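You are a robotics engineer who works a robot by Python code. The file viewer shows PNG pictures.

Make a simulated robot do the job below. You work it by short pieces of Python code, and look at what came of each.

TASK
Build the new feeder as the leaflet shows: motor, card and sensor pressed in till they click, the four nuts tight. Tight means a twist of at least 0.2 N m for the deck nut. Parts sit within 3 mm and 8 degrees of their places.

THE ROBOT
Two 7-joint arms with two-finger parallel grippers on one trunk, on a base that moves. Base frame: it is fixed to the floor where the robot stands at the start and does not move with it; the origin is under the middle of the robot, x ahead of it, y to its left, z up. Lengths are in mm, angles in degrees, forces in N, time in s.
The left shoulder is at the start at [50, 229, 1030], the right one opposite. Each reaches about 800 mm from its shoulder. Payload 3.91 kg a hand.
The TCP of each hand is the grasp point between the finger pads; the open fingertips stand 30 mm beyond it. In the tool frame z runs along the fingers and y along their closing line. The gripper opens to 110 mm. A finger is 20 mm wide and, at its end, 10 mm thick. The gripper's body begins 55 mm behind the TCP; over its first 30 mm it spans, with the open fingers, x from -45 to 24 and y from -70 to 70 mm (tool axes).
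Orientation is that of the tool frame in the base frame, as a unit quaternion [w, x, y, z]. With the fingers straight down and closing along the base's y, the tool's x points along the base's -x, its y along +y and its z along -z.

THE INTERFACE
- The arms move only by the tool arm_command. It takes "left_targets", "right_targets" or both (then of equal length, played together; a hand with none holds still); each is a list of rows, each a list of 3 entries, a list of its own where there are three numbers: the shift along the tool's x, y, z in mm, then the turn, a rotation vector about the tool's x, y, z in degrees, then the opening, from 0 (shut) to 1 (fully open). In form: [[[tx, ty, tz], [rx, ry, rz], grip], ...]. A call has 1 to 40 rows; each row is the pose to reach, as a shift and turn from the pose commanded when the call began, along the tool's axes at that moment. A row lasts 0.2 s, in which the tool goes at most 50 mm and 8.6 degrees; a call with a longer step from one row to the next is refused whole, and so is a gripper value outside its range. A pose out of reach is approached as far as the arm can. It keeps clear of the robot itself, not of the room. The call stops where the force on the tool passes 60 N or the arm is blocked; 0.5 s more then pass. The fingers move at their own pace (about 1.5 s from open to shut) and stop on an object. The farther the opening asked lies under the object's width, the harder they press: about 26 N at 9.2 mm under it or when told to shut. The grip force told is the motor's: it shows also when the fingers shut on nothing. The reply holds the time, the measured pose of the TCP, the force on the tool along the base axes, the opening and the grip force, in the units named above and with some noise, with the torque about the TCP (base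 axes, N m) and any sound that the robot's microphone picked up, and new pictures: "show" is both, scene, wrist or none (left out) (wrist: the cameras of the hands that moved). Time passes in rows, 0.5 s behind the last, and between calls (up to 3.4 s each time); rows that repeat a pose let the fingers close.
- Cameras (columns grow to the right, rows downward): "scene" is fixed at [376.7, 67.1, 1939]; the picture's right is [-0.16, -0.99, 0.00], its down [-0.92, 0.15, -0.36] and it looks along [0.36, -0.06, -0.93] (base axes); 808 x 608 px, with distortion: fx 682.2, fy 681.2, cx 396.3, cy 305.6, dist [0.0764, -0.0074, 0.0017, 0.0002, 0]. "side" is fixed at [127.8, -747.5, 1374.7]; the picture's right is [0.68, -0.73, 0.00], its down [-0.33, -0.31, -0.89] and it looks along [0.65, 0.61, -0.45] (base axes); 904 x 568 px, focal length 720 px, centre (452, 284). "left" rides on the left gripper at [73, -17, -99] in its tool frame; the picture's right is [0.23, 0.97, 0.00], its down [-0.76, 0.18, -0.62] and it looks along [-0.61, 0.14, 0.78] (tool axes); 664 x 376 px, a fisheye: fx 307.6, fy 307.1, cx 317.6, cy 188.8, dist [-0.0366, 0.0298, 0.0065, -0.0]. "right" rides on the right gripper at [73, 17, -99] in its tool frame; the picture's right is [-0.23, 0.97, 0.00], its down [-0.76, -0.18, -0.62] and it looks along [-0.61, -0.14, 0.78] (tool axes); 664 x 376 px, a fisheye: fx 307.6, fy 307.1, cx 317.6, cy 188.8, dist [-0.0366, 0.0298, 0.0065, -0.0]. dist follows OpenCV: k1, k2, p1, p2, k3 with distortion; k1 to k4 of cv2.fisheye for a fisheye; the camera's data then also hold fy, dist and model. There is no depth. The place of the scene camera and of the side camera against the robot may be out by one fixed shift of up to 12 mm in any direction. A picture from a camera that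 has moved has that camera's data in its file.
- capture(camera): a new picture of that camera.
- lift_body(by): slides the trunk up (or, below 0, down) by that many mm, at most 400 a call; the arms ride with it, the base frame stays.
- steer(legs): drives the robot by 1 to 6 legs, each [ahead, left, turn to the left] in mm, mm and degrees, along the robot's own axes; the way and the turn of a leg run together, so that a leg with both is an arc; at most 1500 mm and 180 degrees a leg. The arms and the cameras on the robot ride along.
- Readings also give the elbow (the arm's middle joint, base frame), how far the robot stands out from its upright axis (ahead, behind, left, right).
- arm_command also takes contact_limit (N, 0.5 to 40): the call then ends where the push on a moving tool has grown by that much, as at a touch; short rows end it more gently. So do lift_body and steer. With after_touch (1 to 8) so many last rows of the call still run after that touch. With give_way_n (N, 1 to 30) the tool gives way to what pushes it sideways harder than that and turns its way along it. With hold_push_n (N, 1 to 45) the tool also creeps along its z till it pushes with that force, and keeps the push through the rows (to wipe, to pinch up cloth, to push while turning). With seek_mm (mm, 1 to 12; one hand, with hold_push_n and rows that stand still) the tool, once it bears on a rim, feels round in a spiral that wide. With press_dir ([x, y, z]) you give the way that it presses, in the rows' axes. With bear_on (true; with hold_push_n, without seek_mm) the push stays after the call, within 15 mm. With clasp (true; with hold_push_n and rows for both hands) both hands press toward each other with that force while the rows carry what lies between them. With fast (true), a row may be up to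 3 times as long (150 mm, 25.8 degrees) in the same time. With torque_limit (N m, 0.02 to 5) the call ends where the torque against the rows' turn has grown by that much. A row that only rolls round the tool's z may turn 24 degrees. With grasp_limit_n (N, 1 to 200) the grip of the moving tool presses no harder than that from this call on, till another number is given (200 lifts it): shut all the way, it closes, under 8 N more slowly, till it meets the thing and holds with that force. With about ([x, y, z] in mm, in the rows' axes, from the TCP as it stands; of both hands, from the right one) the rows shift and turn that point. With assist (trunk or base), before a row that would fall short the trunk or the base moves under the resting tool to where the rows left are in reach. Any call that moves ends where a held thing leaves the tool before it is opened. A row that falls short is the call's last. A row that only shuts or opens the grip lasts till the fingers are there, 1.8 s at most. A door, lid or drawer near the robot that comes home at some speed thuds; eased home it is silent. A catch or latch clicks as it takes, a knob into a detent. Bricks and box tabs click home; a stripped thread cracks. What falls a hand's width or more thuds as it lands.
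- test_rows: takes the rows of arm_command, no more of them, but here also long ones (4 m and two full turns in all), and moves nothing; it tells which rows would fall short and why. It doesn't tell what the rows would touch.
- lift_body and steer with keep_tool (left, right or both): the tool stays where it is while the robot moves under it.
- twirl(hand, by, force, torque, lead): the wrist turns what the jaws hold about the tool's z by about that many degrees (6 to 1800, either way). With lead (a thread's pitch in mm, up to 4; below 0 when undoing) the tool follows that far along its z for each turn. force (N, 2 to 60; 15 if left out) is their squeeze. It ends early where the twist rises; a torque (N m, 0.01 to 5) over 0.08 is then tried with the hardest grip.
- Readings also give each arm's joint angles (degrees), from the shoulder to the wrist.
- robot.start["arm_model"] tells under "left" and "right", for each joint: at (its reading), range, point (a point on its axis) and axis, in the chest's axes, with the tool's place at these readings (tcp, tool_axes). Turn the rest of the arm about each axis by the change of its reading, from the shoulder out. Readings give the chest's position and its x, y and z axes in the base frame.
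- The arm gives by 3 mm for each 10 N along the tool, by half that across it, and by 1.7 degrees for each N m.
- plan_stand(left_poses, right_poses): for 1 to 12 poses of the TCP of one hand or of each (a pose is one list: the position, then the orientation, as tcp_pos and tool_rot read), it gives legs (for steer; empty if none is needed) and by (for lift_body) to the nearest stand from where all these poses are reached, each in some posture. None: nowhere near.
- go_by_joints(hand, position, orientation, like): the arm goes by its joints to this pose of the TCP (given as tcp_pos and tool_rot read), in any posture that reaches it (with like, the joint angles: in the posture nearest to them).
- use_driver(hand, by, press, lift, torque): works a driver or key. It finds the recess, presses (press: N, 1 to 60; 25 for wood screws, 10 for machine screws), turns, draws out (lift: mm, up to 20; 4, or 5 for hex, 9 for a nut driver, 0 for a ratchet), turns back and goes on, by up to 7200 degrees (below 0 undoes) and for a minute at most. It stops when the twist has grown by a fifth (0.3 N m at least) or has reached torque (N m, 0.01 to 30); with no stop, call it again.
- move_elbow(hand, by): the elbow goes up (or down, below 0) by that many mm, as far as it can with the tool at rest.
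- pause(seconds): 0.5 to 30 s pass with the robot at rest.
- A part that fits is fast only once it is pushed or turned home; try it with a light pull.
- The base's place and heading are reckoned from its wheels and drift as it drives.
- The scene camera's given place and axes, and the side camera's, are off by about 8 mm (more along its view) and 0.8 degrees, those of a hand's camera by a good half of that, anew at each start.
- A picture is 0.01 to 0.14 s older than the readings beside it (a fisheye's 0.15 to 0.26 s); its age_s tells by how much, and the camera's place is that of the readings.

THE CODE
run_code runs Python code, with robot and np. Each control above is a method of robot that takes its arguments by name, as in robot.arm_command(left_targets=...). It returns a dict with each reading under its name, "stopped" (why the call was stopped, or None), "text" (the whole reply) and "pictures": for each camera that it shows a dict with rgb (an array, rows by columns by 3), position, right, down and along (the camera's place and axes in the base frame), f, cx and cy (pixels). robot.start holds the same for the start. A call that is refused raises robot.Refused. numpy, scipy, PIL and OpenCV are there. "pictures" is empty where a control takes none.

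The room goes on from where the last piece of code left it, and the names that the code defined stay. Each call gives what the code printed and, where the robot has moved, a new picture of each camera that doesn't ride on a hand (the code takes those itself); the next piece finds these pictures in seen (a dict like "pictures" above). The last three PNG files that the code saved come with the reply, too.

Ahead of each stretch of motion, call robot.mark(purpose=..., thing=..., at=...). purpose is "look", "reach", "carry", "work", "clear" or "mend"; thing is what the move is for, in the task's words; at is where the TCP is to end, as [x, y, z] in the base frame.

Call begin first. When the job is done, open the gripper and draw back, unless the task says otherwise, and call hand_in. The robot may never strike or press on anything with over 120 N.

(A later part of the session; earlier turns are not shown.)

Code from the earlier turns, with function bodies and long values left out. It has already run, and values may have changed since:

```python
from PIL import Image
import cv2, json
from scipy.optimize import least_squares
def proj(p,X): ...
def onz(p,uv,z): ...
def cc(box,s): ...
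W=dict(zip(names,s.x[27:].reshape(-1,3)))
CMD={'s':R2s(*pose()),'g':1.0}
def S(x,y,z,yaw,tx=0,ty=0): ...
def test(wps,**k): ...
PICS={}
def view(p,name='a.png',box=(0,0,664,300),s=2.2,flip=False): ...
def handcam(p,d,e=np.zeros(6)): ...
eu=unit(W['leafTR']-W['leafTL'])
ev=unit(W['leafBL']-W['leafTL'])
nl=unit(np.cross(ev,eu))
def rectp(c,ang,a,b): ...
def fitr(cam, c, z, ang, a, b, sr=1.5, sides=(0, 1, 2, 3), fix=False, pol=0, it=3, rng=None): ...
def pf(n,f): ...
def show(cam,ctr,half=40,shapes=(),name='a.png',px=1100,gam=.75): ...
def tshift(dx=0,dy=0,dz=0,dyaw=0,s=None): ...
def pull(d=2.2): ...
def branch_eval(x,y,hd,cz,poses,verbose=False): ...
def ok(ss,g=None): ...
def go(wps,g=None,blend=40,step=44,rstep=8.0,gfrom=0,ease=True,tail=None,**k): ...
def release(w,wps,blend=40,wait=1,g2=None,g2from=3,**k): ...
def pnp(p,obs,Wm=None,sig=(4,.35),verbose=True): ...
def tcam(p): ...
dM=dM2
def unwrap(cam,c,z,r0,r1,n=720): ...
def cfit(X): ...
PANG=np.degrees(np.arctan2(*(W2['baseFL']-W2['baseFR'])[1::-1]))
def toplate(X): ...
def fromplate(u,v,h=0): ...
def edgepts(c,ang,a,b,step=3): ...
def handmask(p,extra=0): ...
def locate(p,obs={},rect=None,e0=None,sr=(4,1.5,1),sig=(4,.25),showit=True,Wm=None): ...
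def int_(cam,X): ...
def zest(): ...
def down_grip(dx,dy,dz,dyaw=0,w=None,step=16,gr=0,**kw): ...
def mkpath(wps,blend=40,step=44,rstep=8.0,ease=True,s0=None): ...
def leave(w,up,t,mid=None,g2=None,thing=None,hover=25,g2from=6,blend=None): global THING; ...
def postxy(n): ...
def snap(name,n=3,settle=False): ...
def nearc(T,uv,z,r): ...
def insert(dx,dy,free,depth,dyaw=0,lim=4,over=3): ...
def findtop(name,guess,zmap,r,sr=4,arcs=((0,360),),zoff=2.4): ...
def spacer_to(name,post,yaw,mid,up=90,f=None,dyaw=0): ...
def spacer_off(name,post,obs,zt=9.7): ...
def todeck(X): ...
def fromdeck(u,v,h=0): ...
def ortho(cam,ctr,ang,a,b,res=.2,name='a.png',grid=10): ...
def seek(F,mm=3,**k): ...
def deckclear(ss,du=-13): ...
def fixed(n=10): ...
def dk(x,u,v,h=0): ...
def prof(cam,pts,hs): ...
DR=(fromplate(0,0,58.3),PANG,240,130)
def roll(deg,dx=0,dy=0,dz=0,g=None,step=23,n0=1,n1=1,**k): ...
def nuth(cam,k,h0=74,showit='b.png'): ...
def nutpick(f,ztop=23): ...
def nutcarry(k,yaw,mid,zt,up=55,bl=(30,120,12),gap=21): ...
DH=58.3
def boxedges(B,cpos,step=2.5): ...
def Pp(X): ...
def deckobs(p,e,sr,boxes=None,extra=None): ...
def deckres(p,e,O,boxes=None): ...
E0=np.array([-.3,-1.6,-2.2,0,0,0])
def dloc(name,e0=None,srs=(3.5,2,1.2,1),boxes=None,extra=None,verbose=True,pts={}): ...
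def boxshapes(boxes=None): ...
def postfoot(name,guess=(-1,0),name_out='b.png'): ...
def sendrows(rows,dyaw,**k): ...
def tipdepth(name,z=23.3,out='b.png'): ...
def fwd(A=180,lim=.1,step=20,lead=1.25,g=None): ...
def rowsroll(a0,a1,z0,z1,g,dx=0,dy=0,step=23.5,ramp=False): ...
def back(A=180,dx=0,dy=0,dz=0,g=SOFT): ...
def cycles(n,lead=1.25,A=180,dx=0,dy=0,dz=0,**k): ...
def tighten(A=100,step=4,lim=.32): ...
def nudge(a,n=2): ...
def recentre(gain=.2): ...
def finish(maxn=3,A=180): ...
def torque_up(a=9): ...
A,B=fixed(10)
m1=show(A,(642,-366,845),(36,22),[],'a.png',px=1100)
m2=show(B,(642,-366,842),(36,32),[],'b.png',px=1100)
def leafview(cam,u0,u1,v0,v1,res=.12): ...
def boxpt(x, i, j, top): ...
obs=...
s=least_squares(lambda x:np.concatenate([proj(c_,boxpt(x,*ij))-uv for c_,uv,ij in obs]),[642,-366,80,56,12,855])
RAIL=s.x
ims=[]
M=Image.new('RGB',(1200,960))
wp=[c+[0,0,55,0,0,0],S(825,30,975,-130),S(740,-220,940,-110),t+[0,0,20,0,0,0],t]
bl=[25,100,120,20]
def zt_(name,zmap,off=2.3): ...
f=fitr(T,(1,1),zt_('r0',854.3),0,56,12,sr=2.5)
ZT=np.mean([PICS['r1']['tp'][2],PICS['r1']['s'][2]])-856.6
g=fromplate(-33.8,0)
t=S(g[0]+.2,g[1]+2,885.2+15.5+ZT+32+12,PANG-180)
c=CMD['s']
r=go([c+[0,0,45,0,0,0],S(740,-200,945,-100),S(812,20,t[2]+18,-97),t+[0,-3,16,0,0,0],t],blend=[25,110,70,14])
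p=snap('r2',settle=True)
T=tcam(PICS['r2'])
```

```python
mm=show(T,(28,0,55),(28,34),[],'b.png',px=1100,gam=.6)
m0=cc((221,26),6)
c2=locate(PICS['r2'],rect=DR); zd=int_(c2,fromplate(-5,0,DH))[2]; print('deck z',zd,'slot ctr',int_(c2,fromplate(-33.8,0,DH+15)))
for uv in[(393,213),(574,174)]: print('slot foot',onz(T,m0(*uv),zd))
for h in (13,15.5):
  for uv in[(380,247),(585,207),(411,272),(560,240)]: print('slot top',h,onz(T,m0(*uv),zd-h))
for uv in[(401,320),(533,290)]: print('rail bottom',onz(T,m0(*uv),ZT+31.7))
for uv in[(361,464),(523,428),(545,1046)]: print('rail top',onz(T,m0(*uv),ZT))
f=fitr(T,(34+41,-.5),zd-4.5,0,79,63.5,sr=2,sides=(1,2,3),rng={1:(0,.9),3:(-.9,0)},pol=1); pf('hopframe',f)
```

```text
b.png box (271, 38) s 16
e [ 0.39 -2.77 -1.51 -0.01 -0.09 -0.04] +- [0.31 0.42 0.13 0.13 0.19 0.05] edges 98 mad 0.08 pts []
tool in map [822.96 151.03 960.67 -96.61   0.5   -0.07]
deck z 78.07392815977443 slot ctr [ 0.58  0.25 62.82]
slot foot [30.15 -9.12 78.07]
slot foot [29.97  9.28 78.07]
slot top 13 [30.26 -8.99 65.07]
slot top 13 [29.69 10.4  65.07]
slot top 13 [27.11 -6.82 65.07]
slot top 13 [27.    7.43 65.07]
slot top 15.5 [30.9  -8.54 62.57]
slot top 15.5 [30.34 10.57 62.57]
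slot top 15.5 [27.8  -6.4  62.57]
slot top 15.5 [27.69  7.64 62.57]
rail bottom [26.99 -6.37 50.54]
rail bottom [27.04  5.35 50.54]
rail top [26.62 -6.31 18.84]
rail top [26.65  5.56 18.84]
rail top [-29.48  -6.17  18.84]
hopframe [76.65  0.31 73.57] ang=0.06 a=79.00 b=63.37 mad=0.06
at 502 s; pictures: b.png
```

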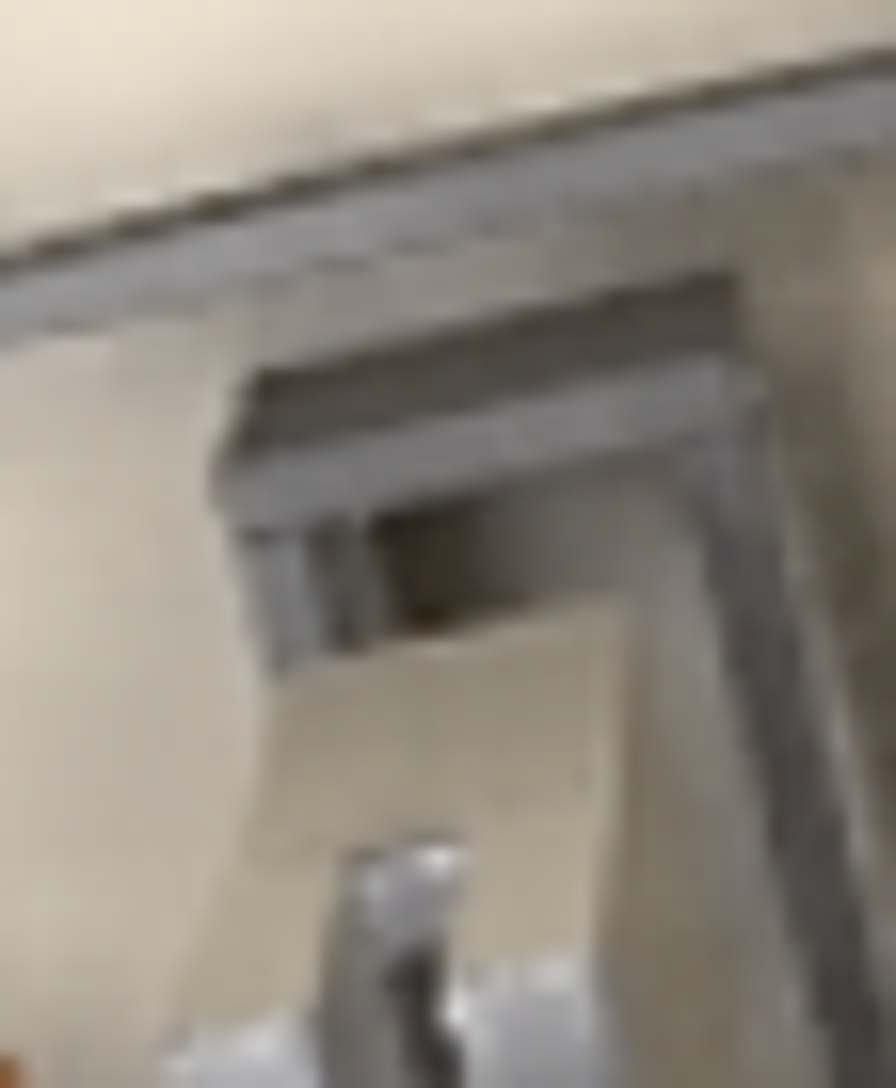

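```python
robot.mark(purpose='carry',thing='rail',at=tshift(-.3,.85,-27.6)[:3].tolist())
z0=np.mean([PICS['r2']['tp'][2],PICS['r2']['s'][2]])
sk=insert(-.3,.85,14.6,28.5,lim=4,over=3)
p=snap('r3'); print('sunk',z0-np.mean([PICS['r3']['tp'][2],zest()])); T=tcam(PICS['r3']); show(T,(20,0,40),(50,60),[],'b.png',px=900,gam=.6)
```

```text
t=504.2 P=[823.8 153.9 933.9] yaw=-96.5 tilt=[-0.06  0.41] F=[-0.6  0.   0.1] T=[-0.07 -0.01  0.  ] w=11.6 gf=25.6 q=[  67   33  -75   90 -110   91   -4] cz=1225.3 right joints allow a turn about the tool's z of: [190.0, -170.0] stopped in row 9 (right hand): the force on the tool changed by as much as was asked; the commanded pose now lies on the row's line, as far along as the tool got
STOPPED stopped in row 9 (right hand): the force on the tool changed by as much as was asked; the commanded pose now lies on the row's line, as far along as the tool got
sank 29.6 of 28.5
r3 pic [823.   152.55 934.04 -96.61   0.47   0.03] -cmd [-0.8  -1.35  0.14  0.12] -read [-0.8  -1.35  0.14]
sunk 28.322693739578085
b.png box (251, 35) s 7
at 504 s; pictures: scene, side, b.png
```

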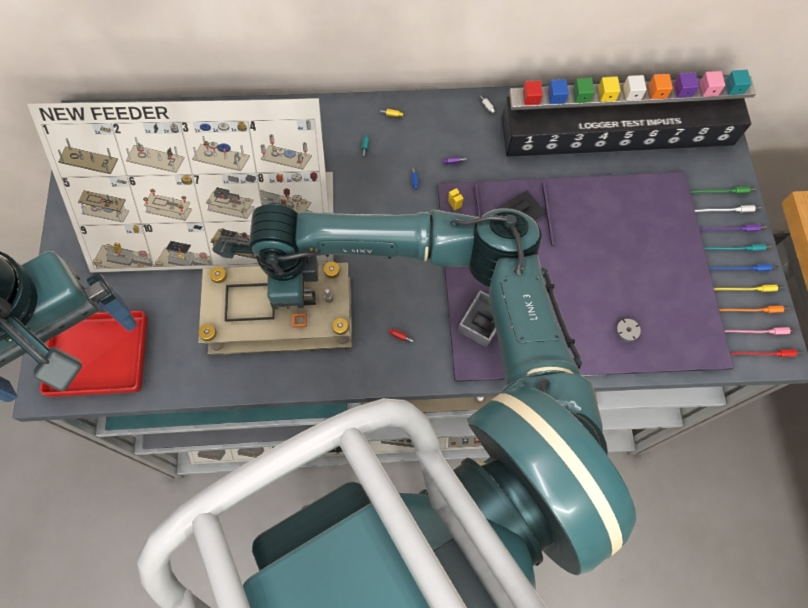

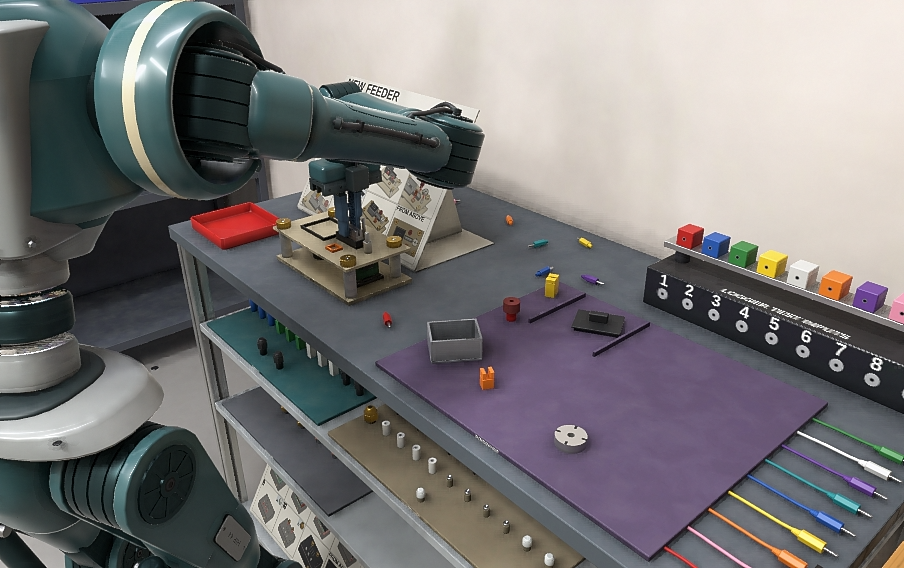

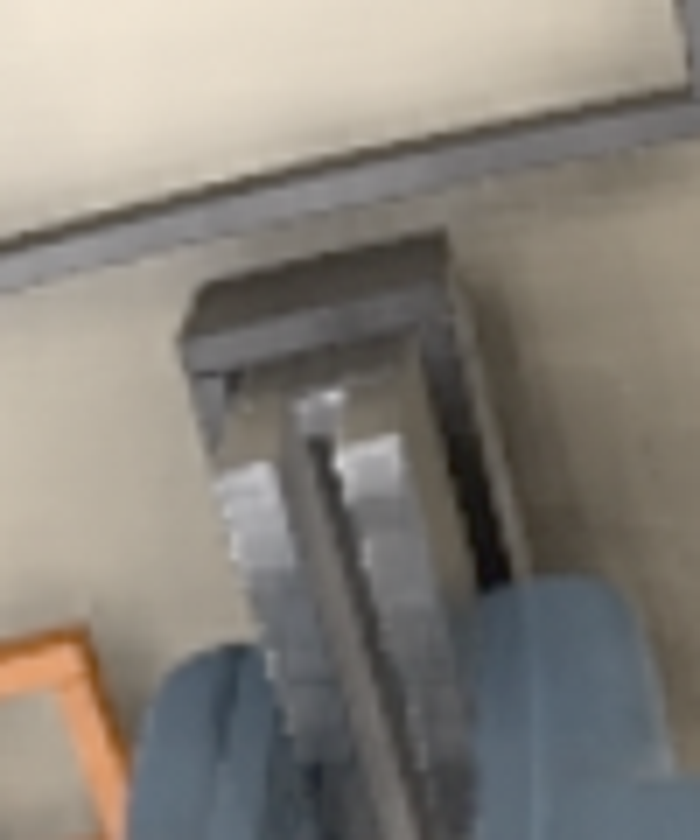

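```python
hc=np.array([755.6,-152,845])
ims=[]
for nm in('n1a','n1b','s1a','n2c','n1i','n1c'):
    cl=handcam(PICS[nm],dM,E0); ims.append(show(cl,hc,(80,70),[],None,px=480,gam=.7))
M=Image.new('RGB',(1440,840))
for i,im in enumerate(ims): M.paste(im,((i%3)*480,(i//3)*420))
M.save('a.png')
# best leaflet views
def bestview(u,v):
    X=W['leafTL']+u*eu+v*ev; out=[]
    for nm,p in PICS.items():
        cl=handcam(p,dM,E0); Q=np.array([X+a*eu+b*ev for a in(-35,0,35) for b in(-30,0,30)]); uv=proj(cl,Q); m=handmask(p); iu=uv.round().astype(int)
        if ((iu[:,0]<3)|(iu[:,0]>660)|(iu[:,1]<3)|(iu[:,1]>372)).any() or m[iu[:,1],iu[:,0]].sum()>0 or (cl['position']-X)@nl<0: continue
        out.append((cv2.contourArea(cv2.convexHull(uv.astype(np.float32))),nm))
    return sorted(out)[::-1][:3]
P_={7:(262,172),9:(58,255),10:(160,255),11:(262,255),12:(365,260)}
ims=[]
for k_,(u,v) in P_.items():
    b=bestview(u,v); print(k_,b)
    if b: ims.append(leafview(handcam(PICS[b[0][1]],dM,E0),u-52,u+52,v-48,v+42,.2))
M=Image.new('RGB',(1560,900))
for i,im in enumerate(ims): M.paste(im,((i%3)*520,(i//3)*450))
M.save('b.png')
```

```text
7 [(9169.19584998826, 's4d'), (9128.069702517474, 's4c'), (3011.3241150055546, 'n1f')]
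9 [(1840.3833828245406, 'n4h')]
10 [(4473.793140213791, 'n4h'), (4198.54442647245, 'n4i'), (3348.1885813884437, 'c3')]
11 [(11369.77074408243, 'p3'), (10915.366802806064, 'm4'), (8815.866764663908, 'p2')]
12 [(9859.005796600599, 'b3'), (7962.811606741219, 's2'), (7444.250697548152, 'b2')]
at 504 s; pictures: a.png, b.png
```

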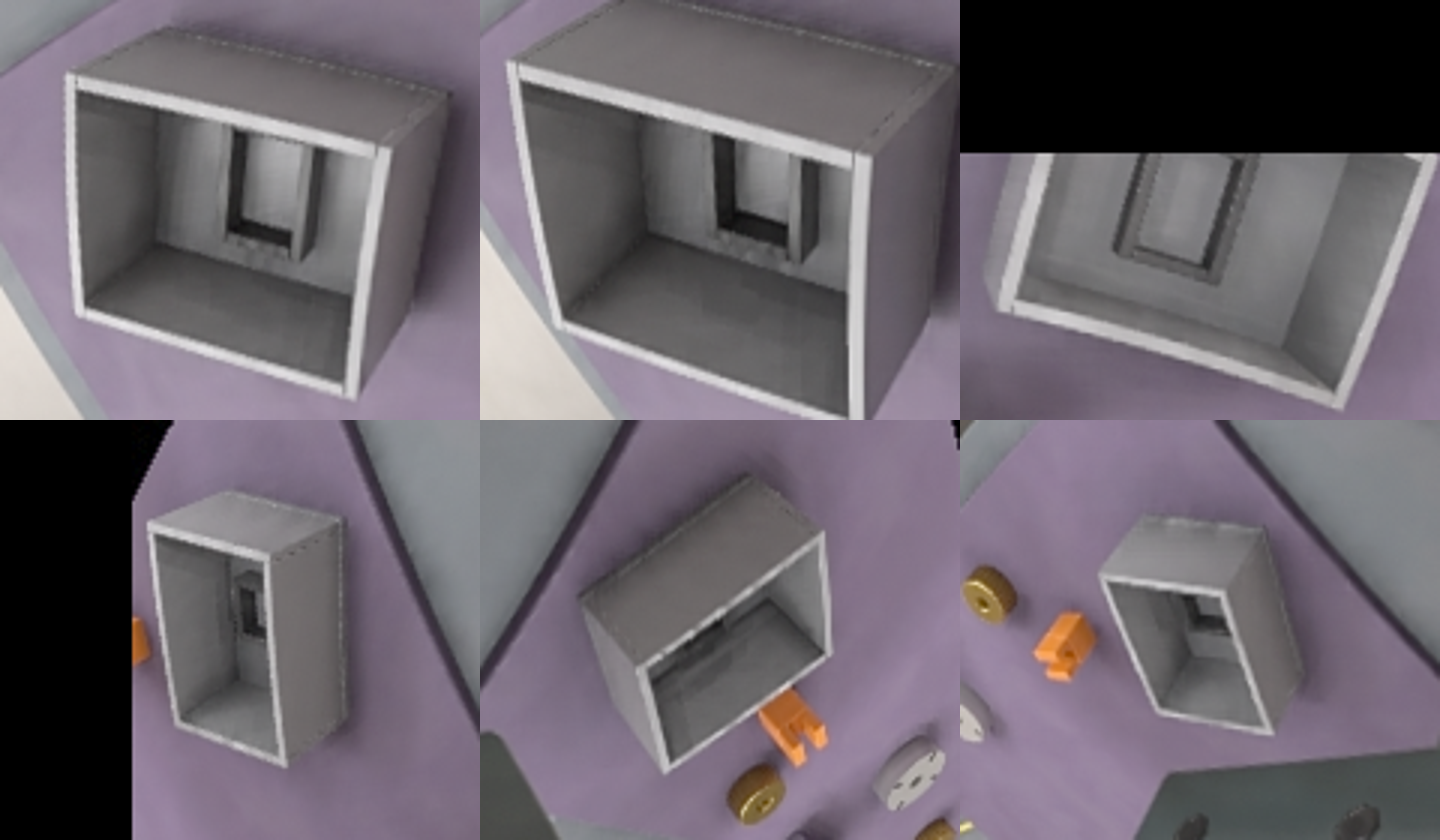

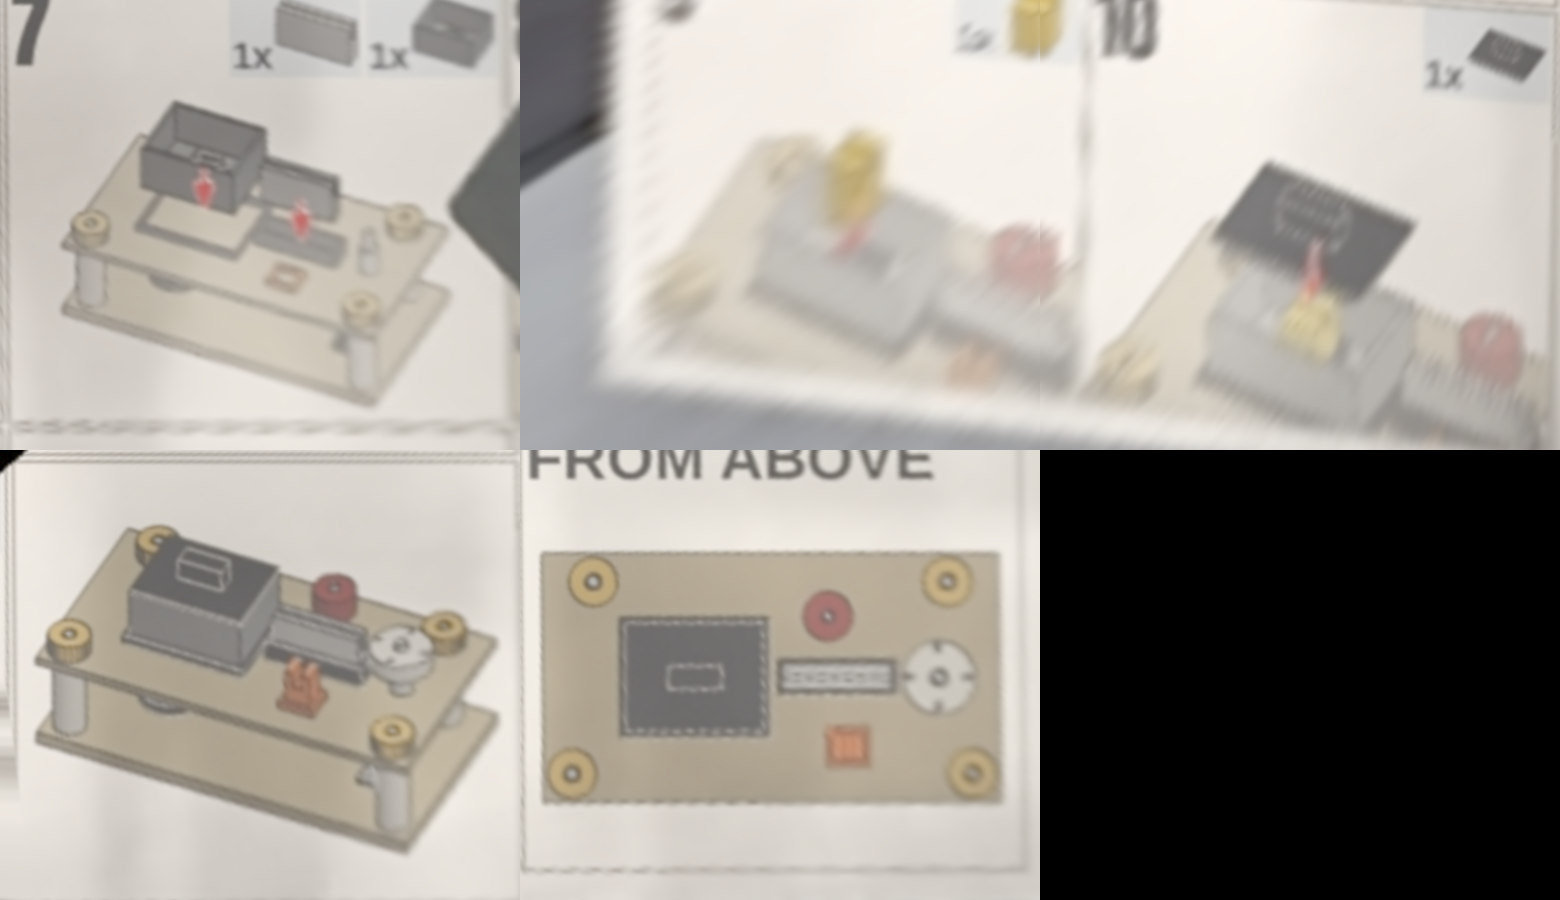

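```python
HC=np.mean([W['hop'+q] for q in 'ABCD'],0); d=(W['hopA']+W['hopB']-W['hopC']-W['hopD'])/2; print(HC,np.degrees(np.arctan2(d[1],d[0])),np.linalg.norm(d))
d2_=(W['hopB']+W['hopA']-W['hopC']-W['hopD'])
ang=np.degrees(np.arctan2(*( (W['hopB']-W['hopC']+W['hopA']-W['hopD'])[[1,0]] ))); print(ang)
t=S(HC[0]+.5,HC[1]+2.5,917,ang)
THING='rail'
r=leave(20,42,t,mid=S(795,-10,978,-72),g2=72,thing='hopper',hover=28,g2from=4,blend=[18,70,26])
p=snap('h0',settle=True); view(p,'a.png')
T=tcam(PICS['h0']); f=fitr(T,(0,0),zt_('h0',859.4),0,71,55,sr=2.5,pol=-1); pf('hopper',f); show(T,f['c'],(110,95),[f],'b.png',px=1100)
```

```text
[ 755.61 -151.95  859.44] -40.67471161876749 70.69781492053045
-40.674711618767454
t=507.8 P=[ 757.9 -150.6  915.2] yaw=-40.5 tilt=[-0.22  0.08] F=[ 1.7  0.5 -0.6] T=[-0.03  0.02 -0.02] w=71.8 gf=0.1 q=[  51   91  -77  124 -104   69  -78] cz=1225.3 right joints allow a turn about the tool's z of: [250.0, -90.0]
h0 pic [ 757.42 -150.41  915.56  -40.44    0.29    0.17] -cmd [ 1.31 -0.96 -1.44  0.23] -read [-0.38  0.09  0.46]
hopper [ 0.41  0.59 54.32] ang=-0.10 a=72.33 b=56.26 mad=0.08
b.png box (202, 22) s 5
at 508 s; pictures: scene, side, a.png, b.png
```

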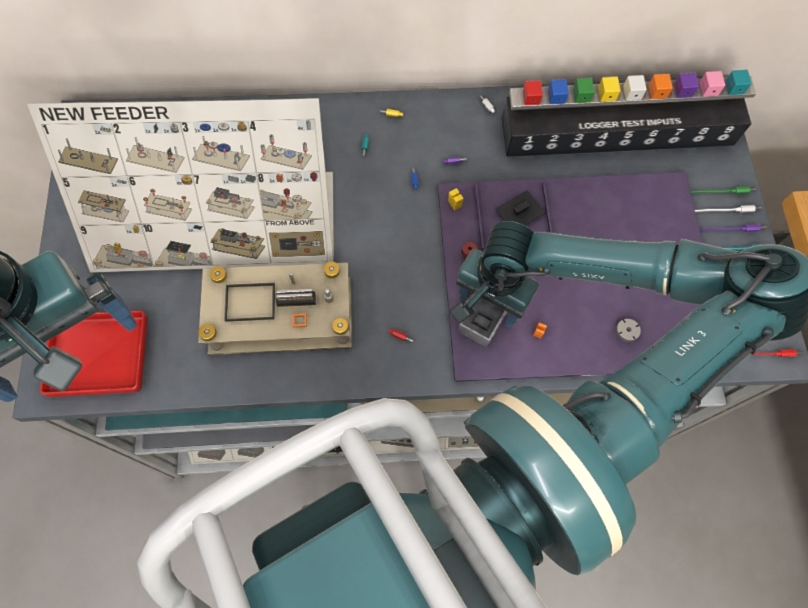

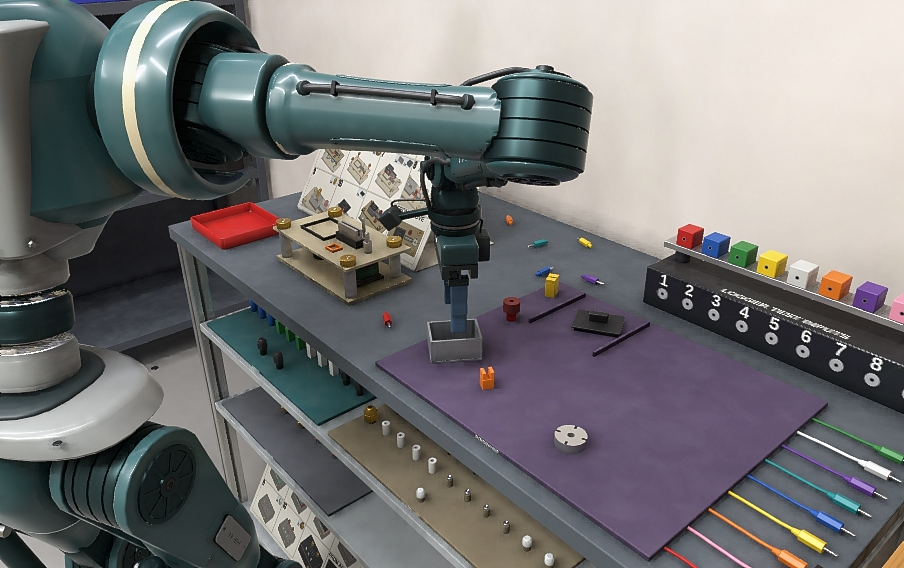

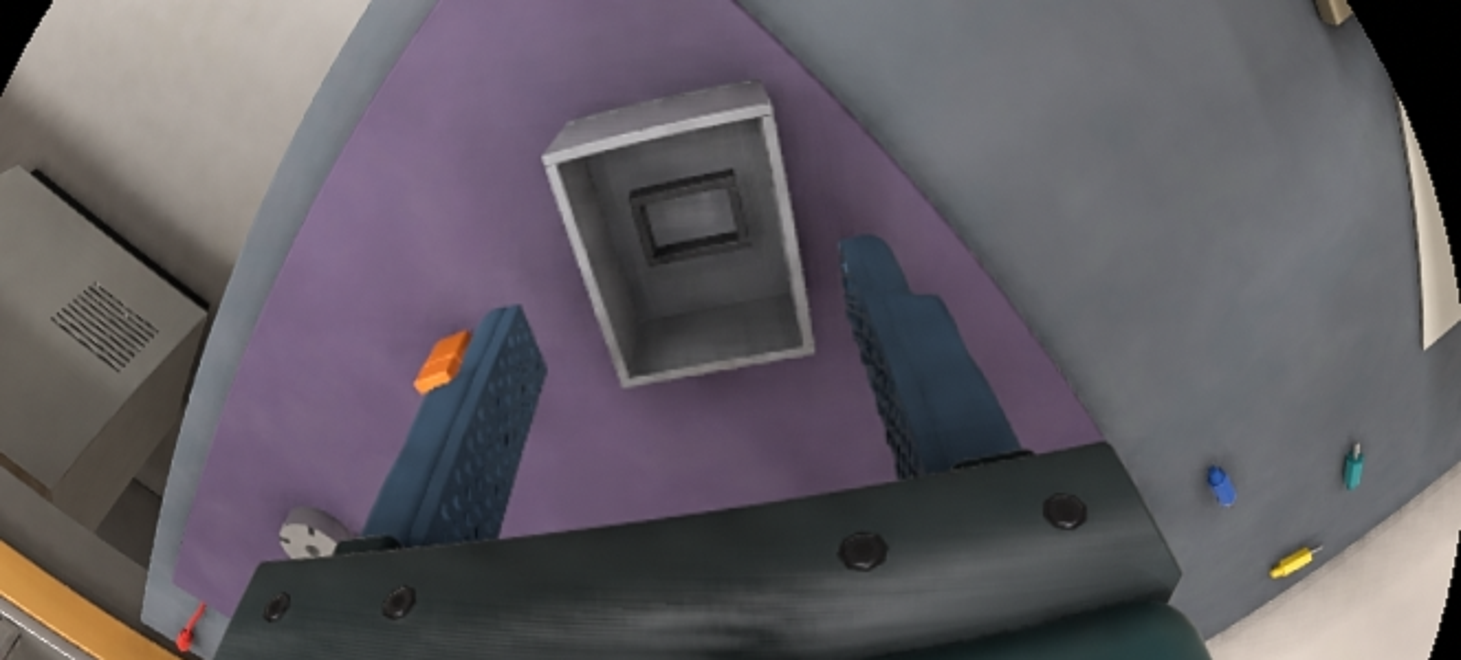

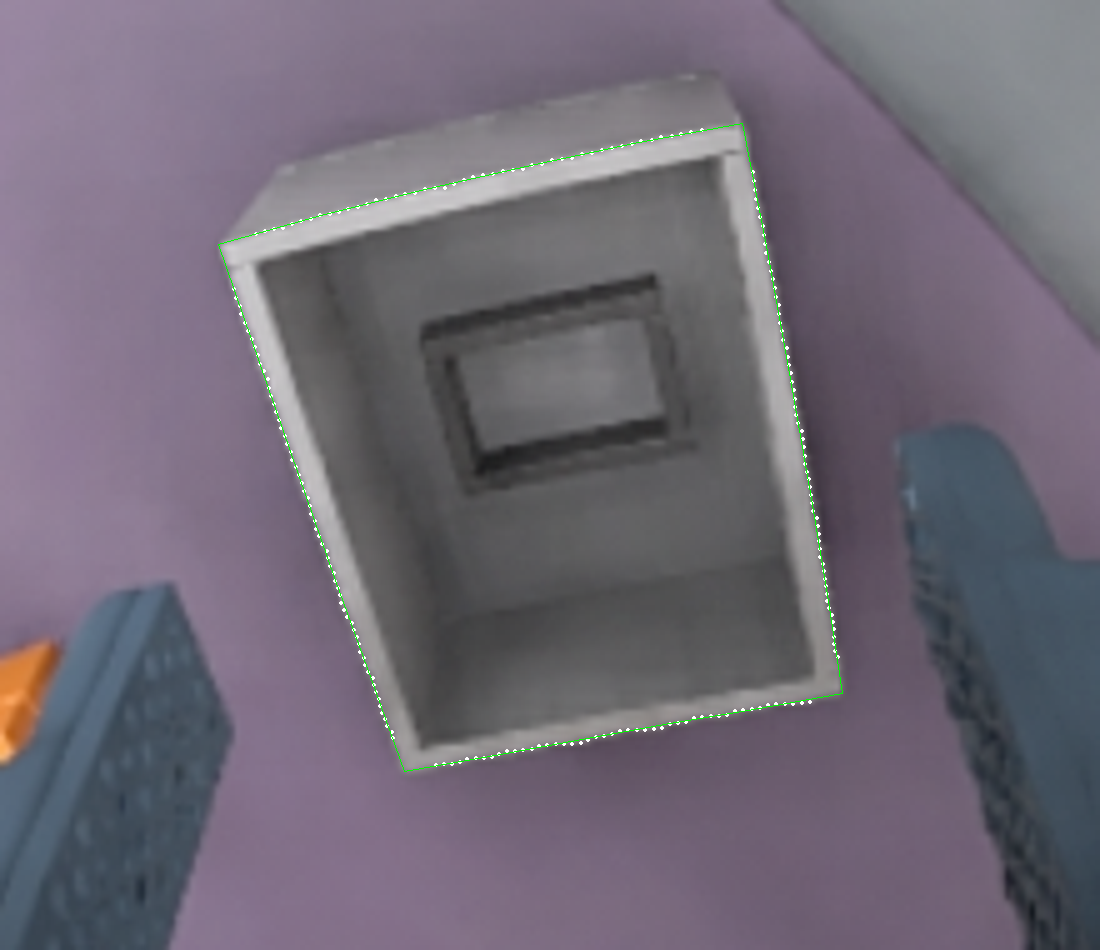

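```python
m0=cc((202,22),5); zb=53.7+36.7
print('bottom',[onz(T,m0(*uv),zb) for uv in[(283,168),(718,70)]])
print('floor far',[onz(T,m0(*uv),zb-3) for uv in[(445,620),(788,555)]])
for h in (3,): print('frame foot',[onz(T,m0(*uv),zb-h) for uv in[(425,323),(655,273)]])
for h in (9,11): print('frame top',h,[onz(T,m0(*uv),zb-h) for uv in[(418,342),(660,290),(698,447),(467,495)]])
r=down_grip(1.2,1.1,42.5,dyaw=0,w=68)
assert 50<r['right_grip_width']<58
p=snap('h1'); T=tcam(PICS['h1']); ZT=np.mean([PICS['h1']['tp'][2],PICS['h1']['s'][2]])-861.7
f=fitr(T,(-.5,-.5),ZT,0,72,56,sr=2,pol=-1,rng={1:(-.9,-.5),3:(.55,.9)}); pf('hopper',f); show(T,f['c'],(130,110),[f],'c.png',px=1100)
g=fromplate(41.3,0.1); t=S(g[0]+.2,g[1]+2,885.2+4.5+ZT+36.7+12,PANG-180); c=CMD['s']
robot.mark(purpose='carry',thing='hopper',at=t[:3].tolist())
zt=921.5+ZT+36.7+10
r=go([c+[0,0,60,0,0,0],S(790,-10,zt+2,-68),S(822,150,zt+4,-92),t+[0,-2,zt-t[2]+2,0,0,0],t],blend=[35,70,40,16])
p=snap('h2',settle=True); view(p,'a.png')
```

```text
bottom [array([ 35.84, -27.48,  90.4 ]), array([35.77, 28.74, 90.4 ])]
floor far [array([-33.71, -24.27,  87.4 ]), array([-33.57,  25.7 ,  87.4 ])]
frame foot [array([ 11.07, -14.86,  87.4 ]), array([11.24, 15.61, 87.4 ])]
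frame top 9 [array([ 10.71, -15.27,  81.4 ]), array([10.83, 15.93, 81.4 ]), array([-11.72,  16.46,  81.4 ]), array([-12.08, -14.79,  81.4 ])]
frame top 11 [array([ 11.39, -14.87,  79.4 ]), array([11.51, 15.99, 79.4 ]), array([-10.8 ,  16.51,  79.4 ]), array([-11.16, -14.4 ,  79.4 ])]
t=510.8 P=[ 757.4 -148.   874. ] yaw=-40.5 tilt=[-0.22  0.08] F=[ 0.4  0.  -0.3] T=[ 0.02  0.   -0.02] w=54.9 gf=25.9 q=[  47   87  -80  120 -110   64  -76] cz=1225.3 right joints allow a turn about the tool's z of: [240.0, -90.0]
h1 pic [ 756.5  -146.97  873.29  -40.42    0.19    0.13] -cmd [ 0.59  0.86 -1.21  0.25] -read [-0.9   1.03 -0.71]
hopper [-1.74 -0.23 11.95] ang=0.06 a=72.40 b=56.13 mad=0.07
c.png box (180, 53) s 4
t=513.9 P=[831.6 227.9 950.6] yaw=-96.3 tilt=[0.02 0.32] F=[ 0.  -0.7 -0.2] T=[ 0.01  0.02 -0.03] w=54.9 gf=25.7 q=[  71   19  -75   74 -110   92   -5] cz=1228.3 right joints allow a turn about the tool's z of: [200.0, -170.0]
h2 pic [831.74 227.76 951.31 -96.48   0.39  -0.01] -cmd [-0.5  -0.96  0.96  0.25] -read [ 0.34 -0.24  0.51]
at 514 s; pictures: scene, side, c.png, a.png
```

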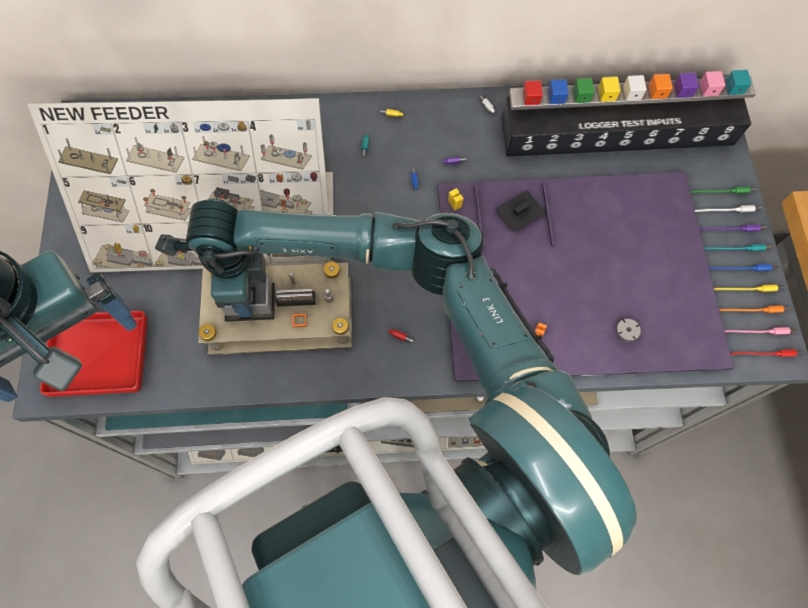

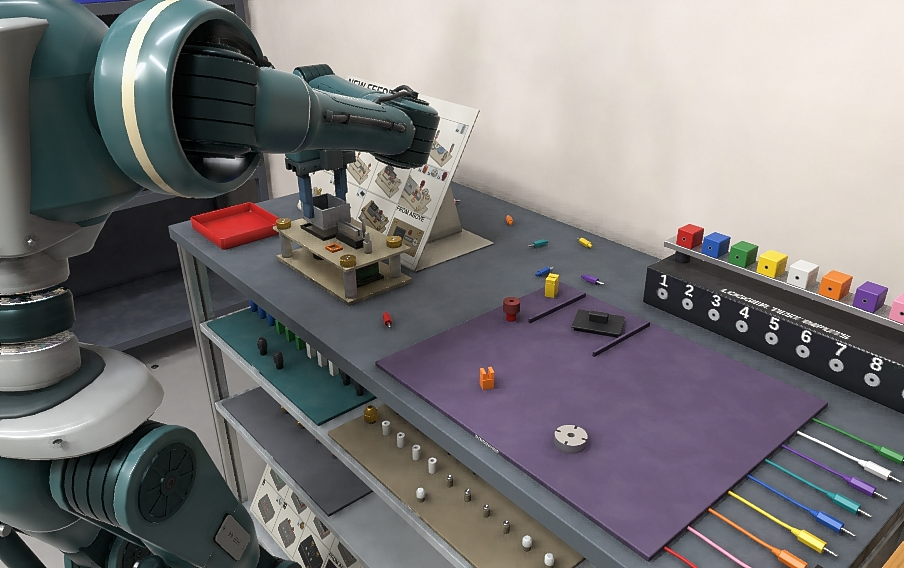

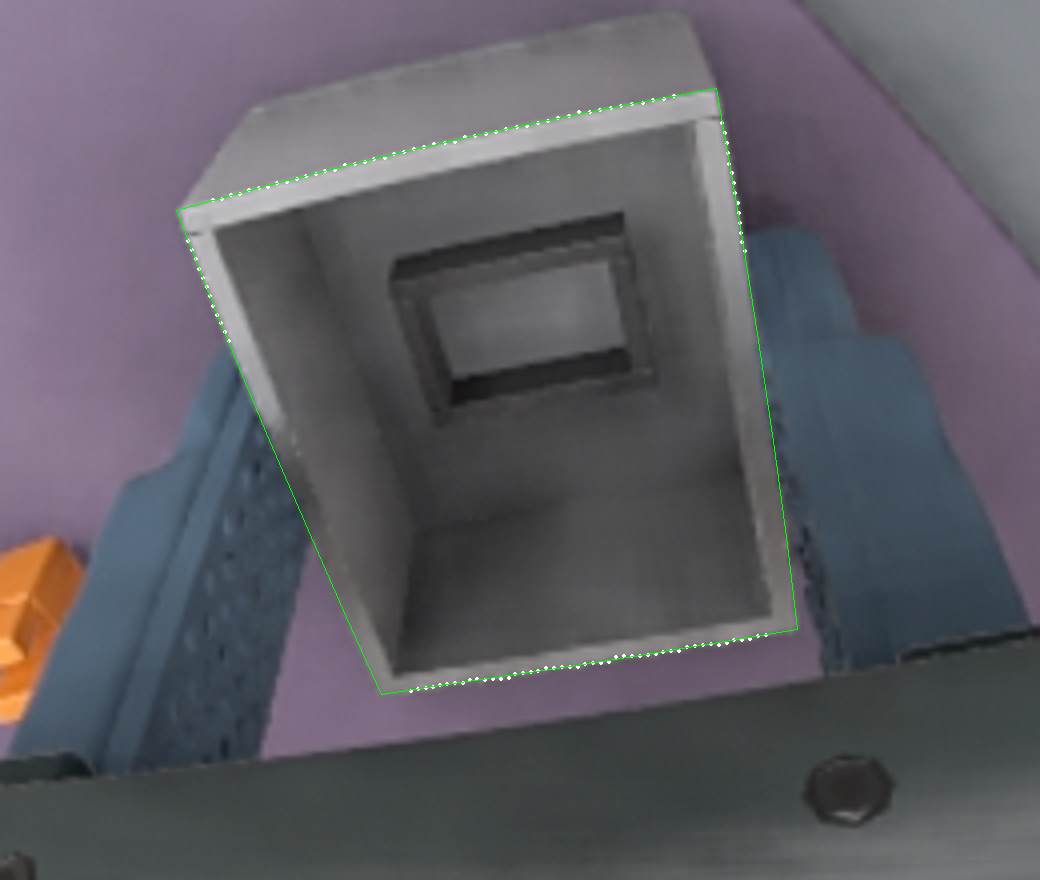

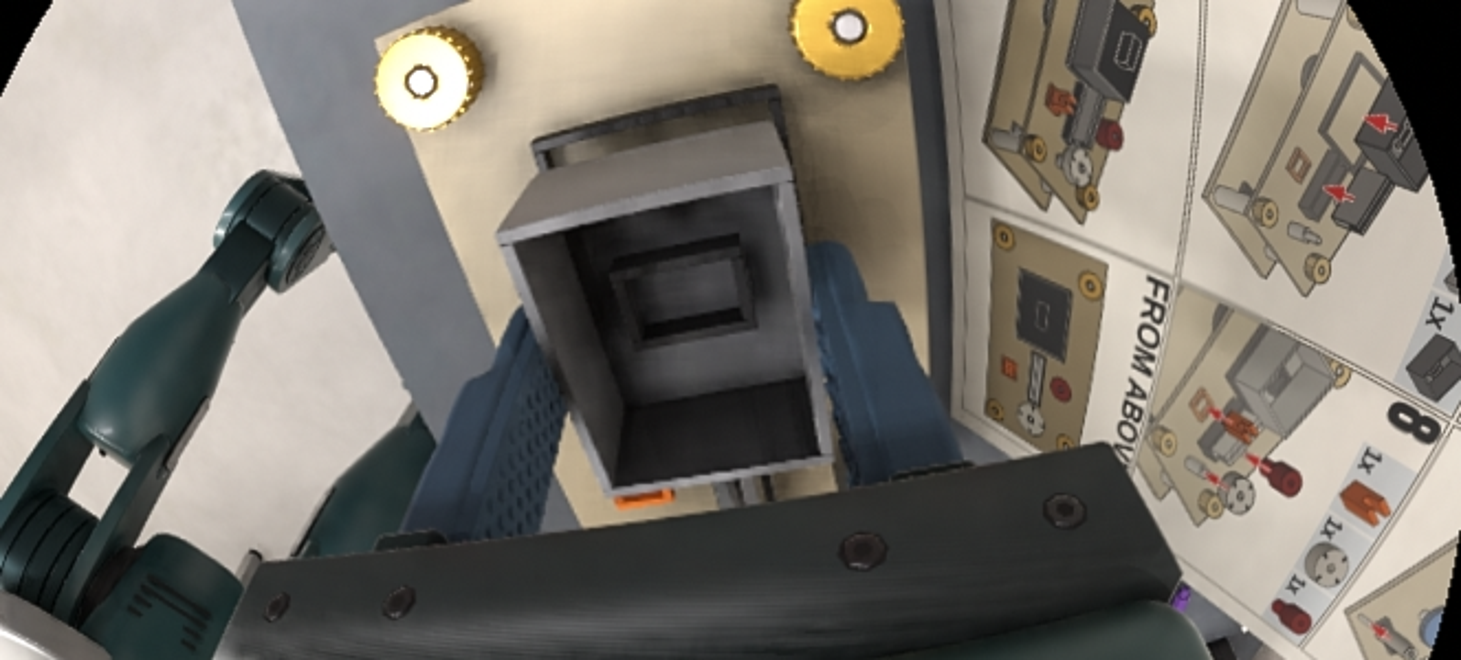

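```python
T=tcam(PICS['h2']); c2=locate(PICS['h2'],rect=DR); zd=int_(c2,fromplate(80,0,DH))[2]; print('deck z',zd,int_(c2,fromplate(41.3,.1,DH+4.4)))
f=fitr(T,(-1.5,-.3),ZT,0,72,56,sr=2,pol=0,sides=(0,1,2,3),rng={1:(-.9,-.5),3:(.55,.9)}); pf('hopper top',f)
m0=show(T,(37,0,55),(72,32),[rectp((-1.55,-.25,ZT+36.7),0,72,56)],'b.png',px=1600,gam=.6)
```

```text
e [ 0.73  1.2  -2.64 -0.   -0.01 -0.01] +- [0.39 0.34 0.15 0.16 0.25 0.08] edges 60 mad 0.07 pts []
tool in map [832.47 228.96 948.67 -96.49   0.39  -0.02]
deck z 66.05829661847362 [-2.69 -0.15 61.39]
hopper top [-1.74  0.01 11.95] ang=-0.45 a=72.32 b=55.94 mad=0.09
b.png box (223, 24) s 11
at 514 s; pictures: b.png
```

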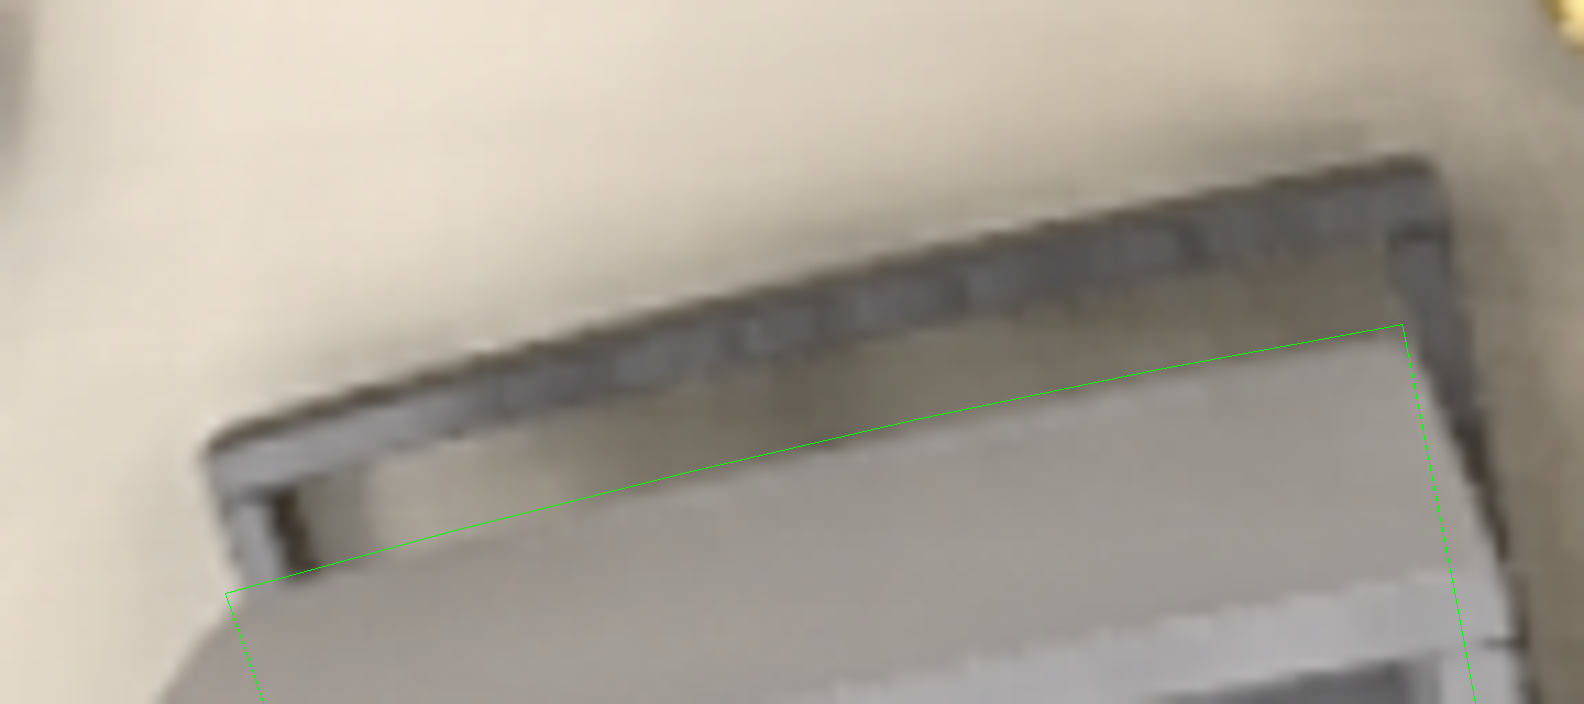

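```python
fo=np.array([onz(T,m0(*uv),zd-4.4) for uv in[(203,458),(1443,180)]]); fi=np.array([onz(T,m0(*uv),zd-4.4) for uv in[(265,492),(1392,238)]]); hb=np.array([onz(T,m0(*uv),ZT+36.7) for uv in[(236,603),(1402,335)]])
print(fo,fi,hb)
fr=np.array([(fo[:,0].mean()-39.6+fi[:,0].mean()-36.5)/2,(fo[:,1].mean()+fi[:,1].mean())/2]); hp=np.array([hb[:,0].mean()-36,hb[:,1].mean()])
print(fr,hp,'angles',[np.degrees(np.arctan2(-(q[1,0]-q[0,0]),q[1,1]-q[0,1])) for q in(fo,fi,hb)])
```

```text
[[ 38.53 -31.32  61.66]
 [ 38.12  31.6   61.66]] [[ 35.84 -28.79  61.66]
 [ 35.63  28.62  61.66]] [[ 33.83 -27.93  48.65]
 [ 33.94  27.61  48.65]]
[-1.02  0.03] [-2.11 -0.16] angles [np.float64(0.3695958423967281), np.float64(0.2128906036994749), np.float64(-0.11161138373638188)]
at 514 s; pictures: none, as the robot has not moved
```

```python
robot.mark(purpose='carry',thing='hopper',at=tshift(.85,.2,-17.7)[:3].tolist())
z0=np.mean([PICS['h2']['tp'][2],PICS['h2']['s'][2]])
sk=insert(.85,.2,13,17.7,dyaw=-.35,lim=4,over=4)
p=snap('h3'); print('sunk',z0-np.mean([PICS['h3']['tp'][2],zest()])); T=tcam(PICS['h3']); show(T,(37,0,40),(85,45),[],'b.png',px=1400,gam=.6)
A,B=fixed(6); show(B,fromplate(30,0,70),(45,35),[],'c.png',px=1000)
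```

```text
t=516.5 P=[832.9 228.  932.8] yaw=-96.8 tilt=[0.1  0.24] F=[-0.4 -1.   0.6] T=[-0.04  0.    0.  ] w=54.9 gf=25.8 q=[  69   18  -76   72 -111   90   -6] cz=1228.2 right joints allow a turn about the tool's z of: [200.0, -160.0] stopped in row 7 (right hand): the force on the tool changed by as much as was asked; the commanded pose now lies on the row's line, as far along as the tool got
STOPPED stopped in row 7 (right hand): the force on the tool changed by as much as was asked; the commanded pose now lies on the row's line, as far along as the tool got
sank 17.5 of 17.7
h3 pic [831.72 228.63 932.16 -96.89   0.33  -0.06] -cmd [-1.18  0.63 -0.64  0.19] -read [-1.18  0.63 -0.64]
sunk 18.57193713239633
b.png box (208, 19) s 8
c.png box (284, 190) s 11
at 517 s; pictures: scene, side, b.png, c.png
```

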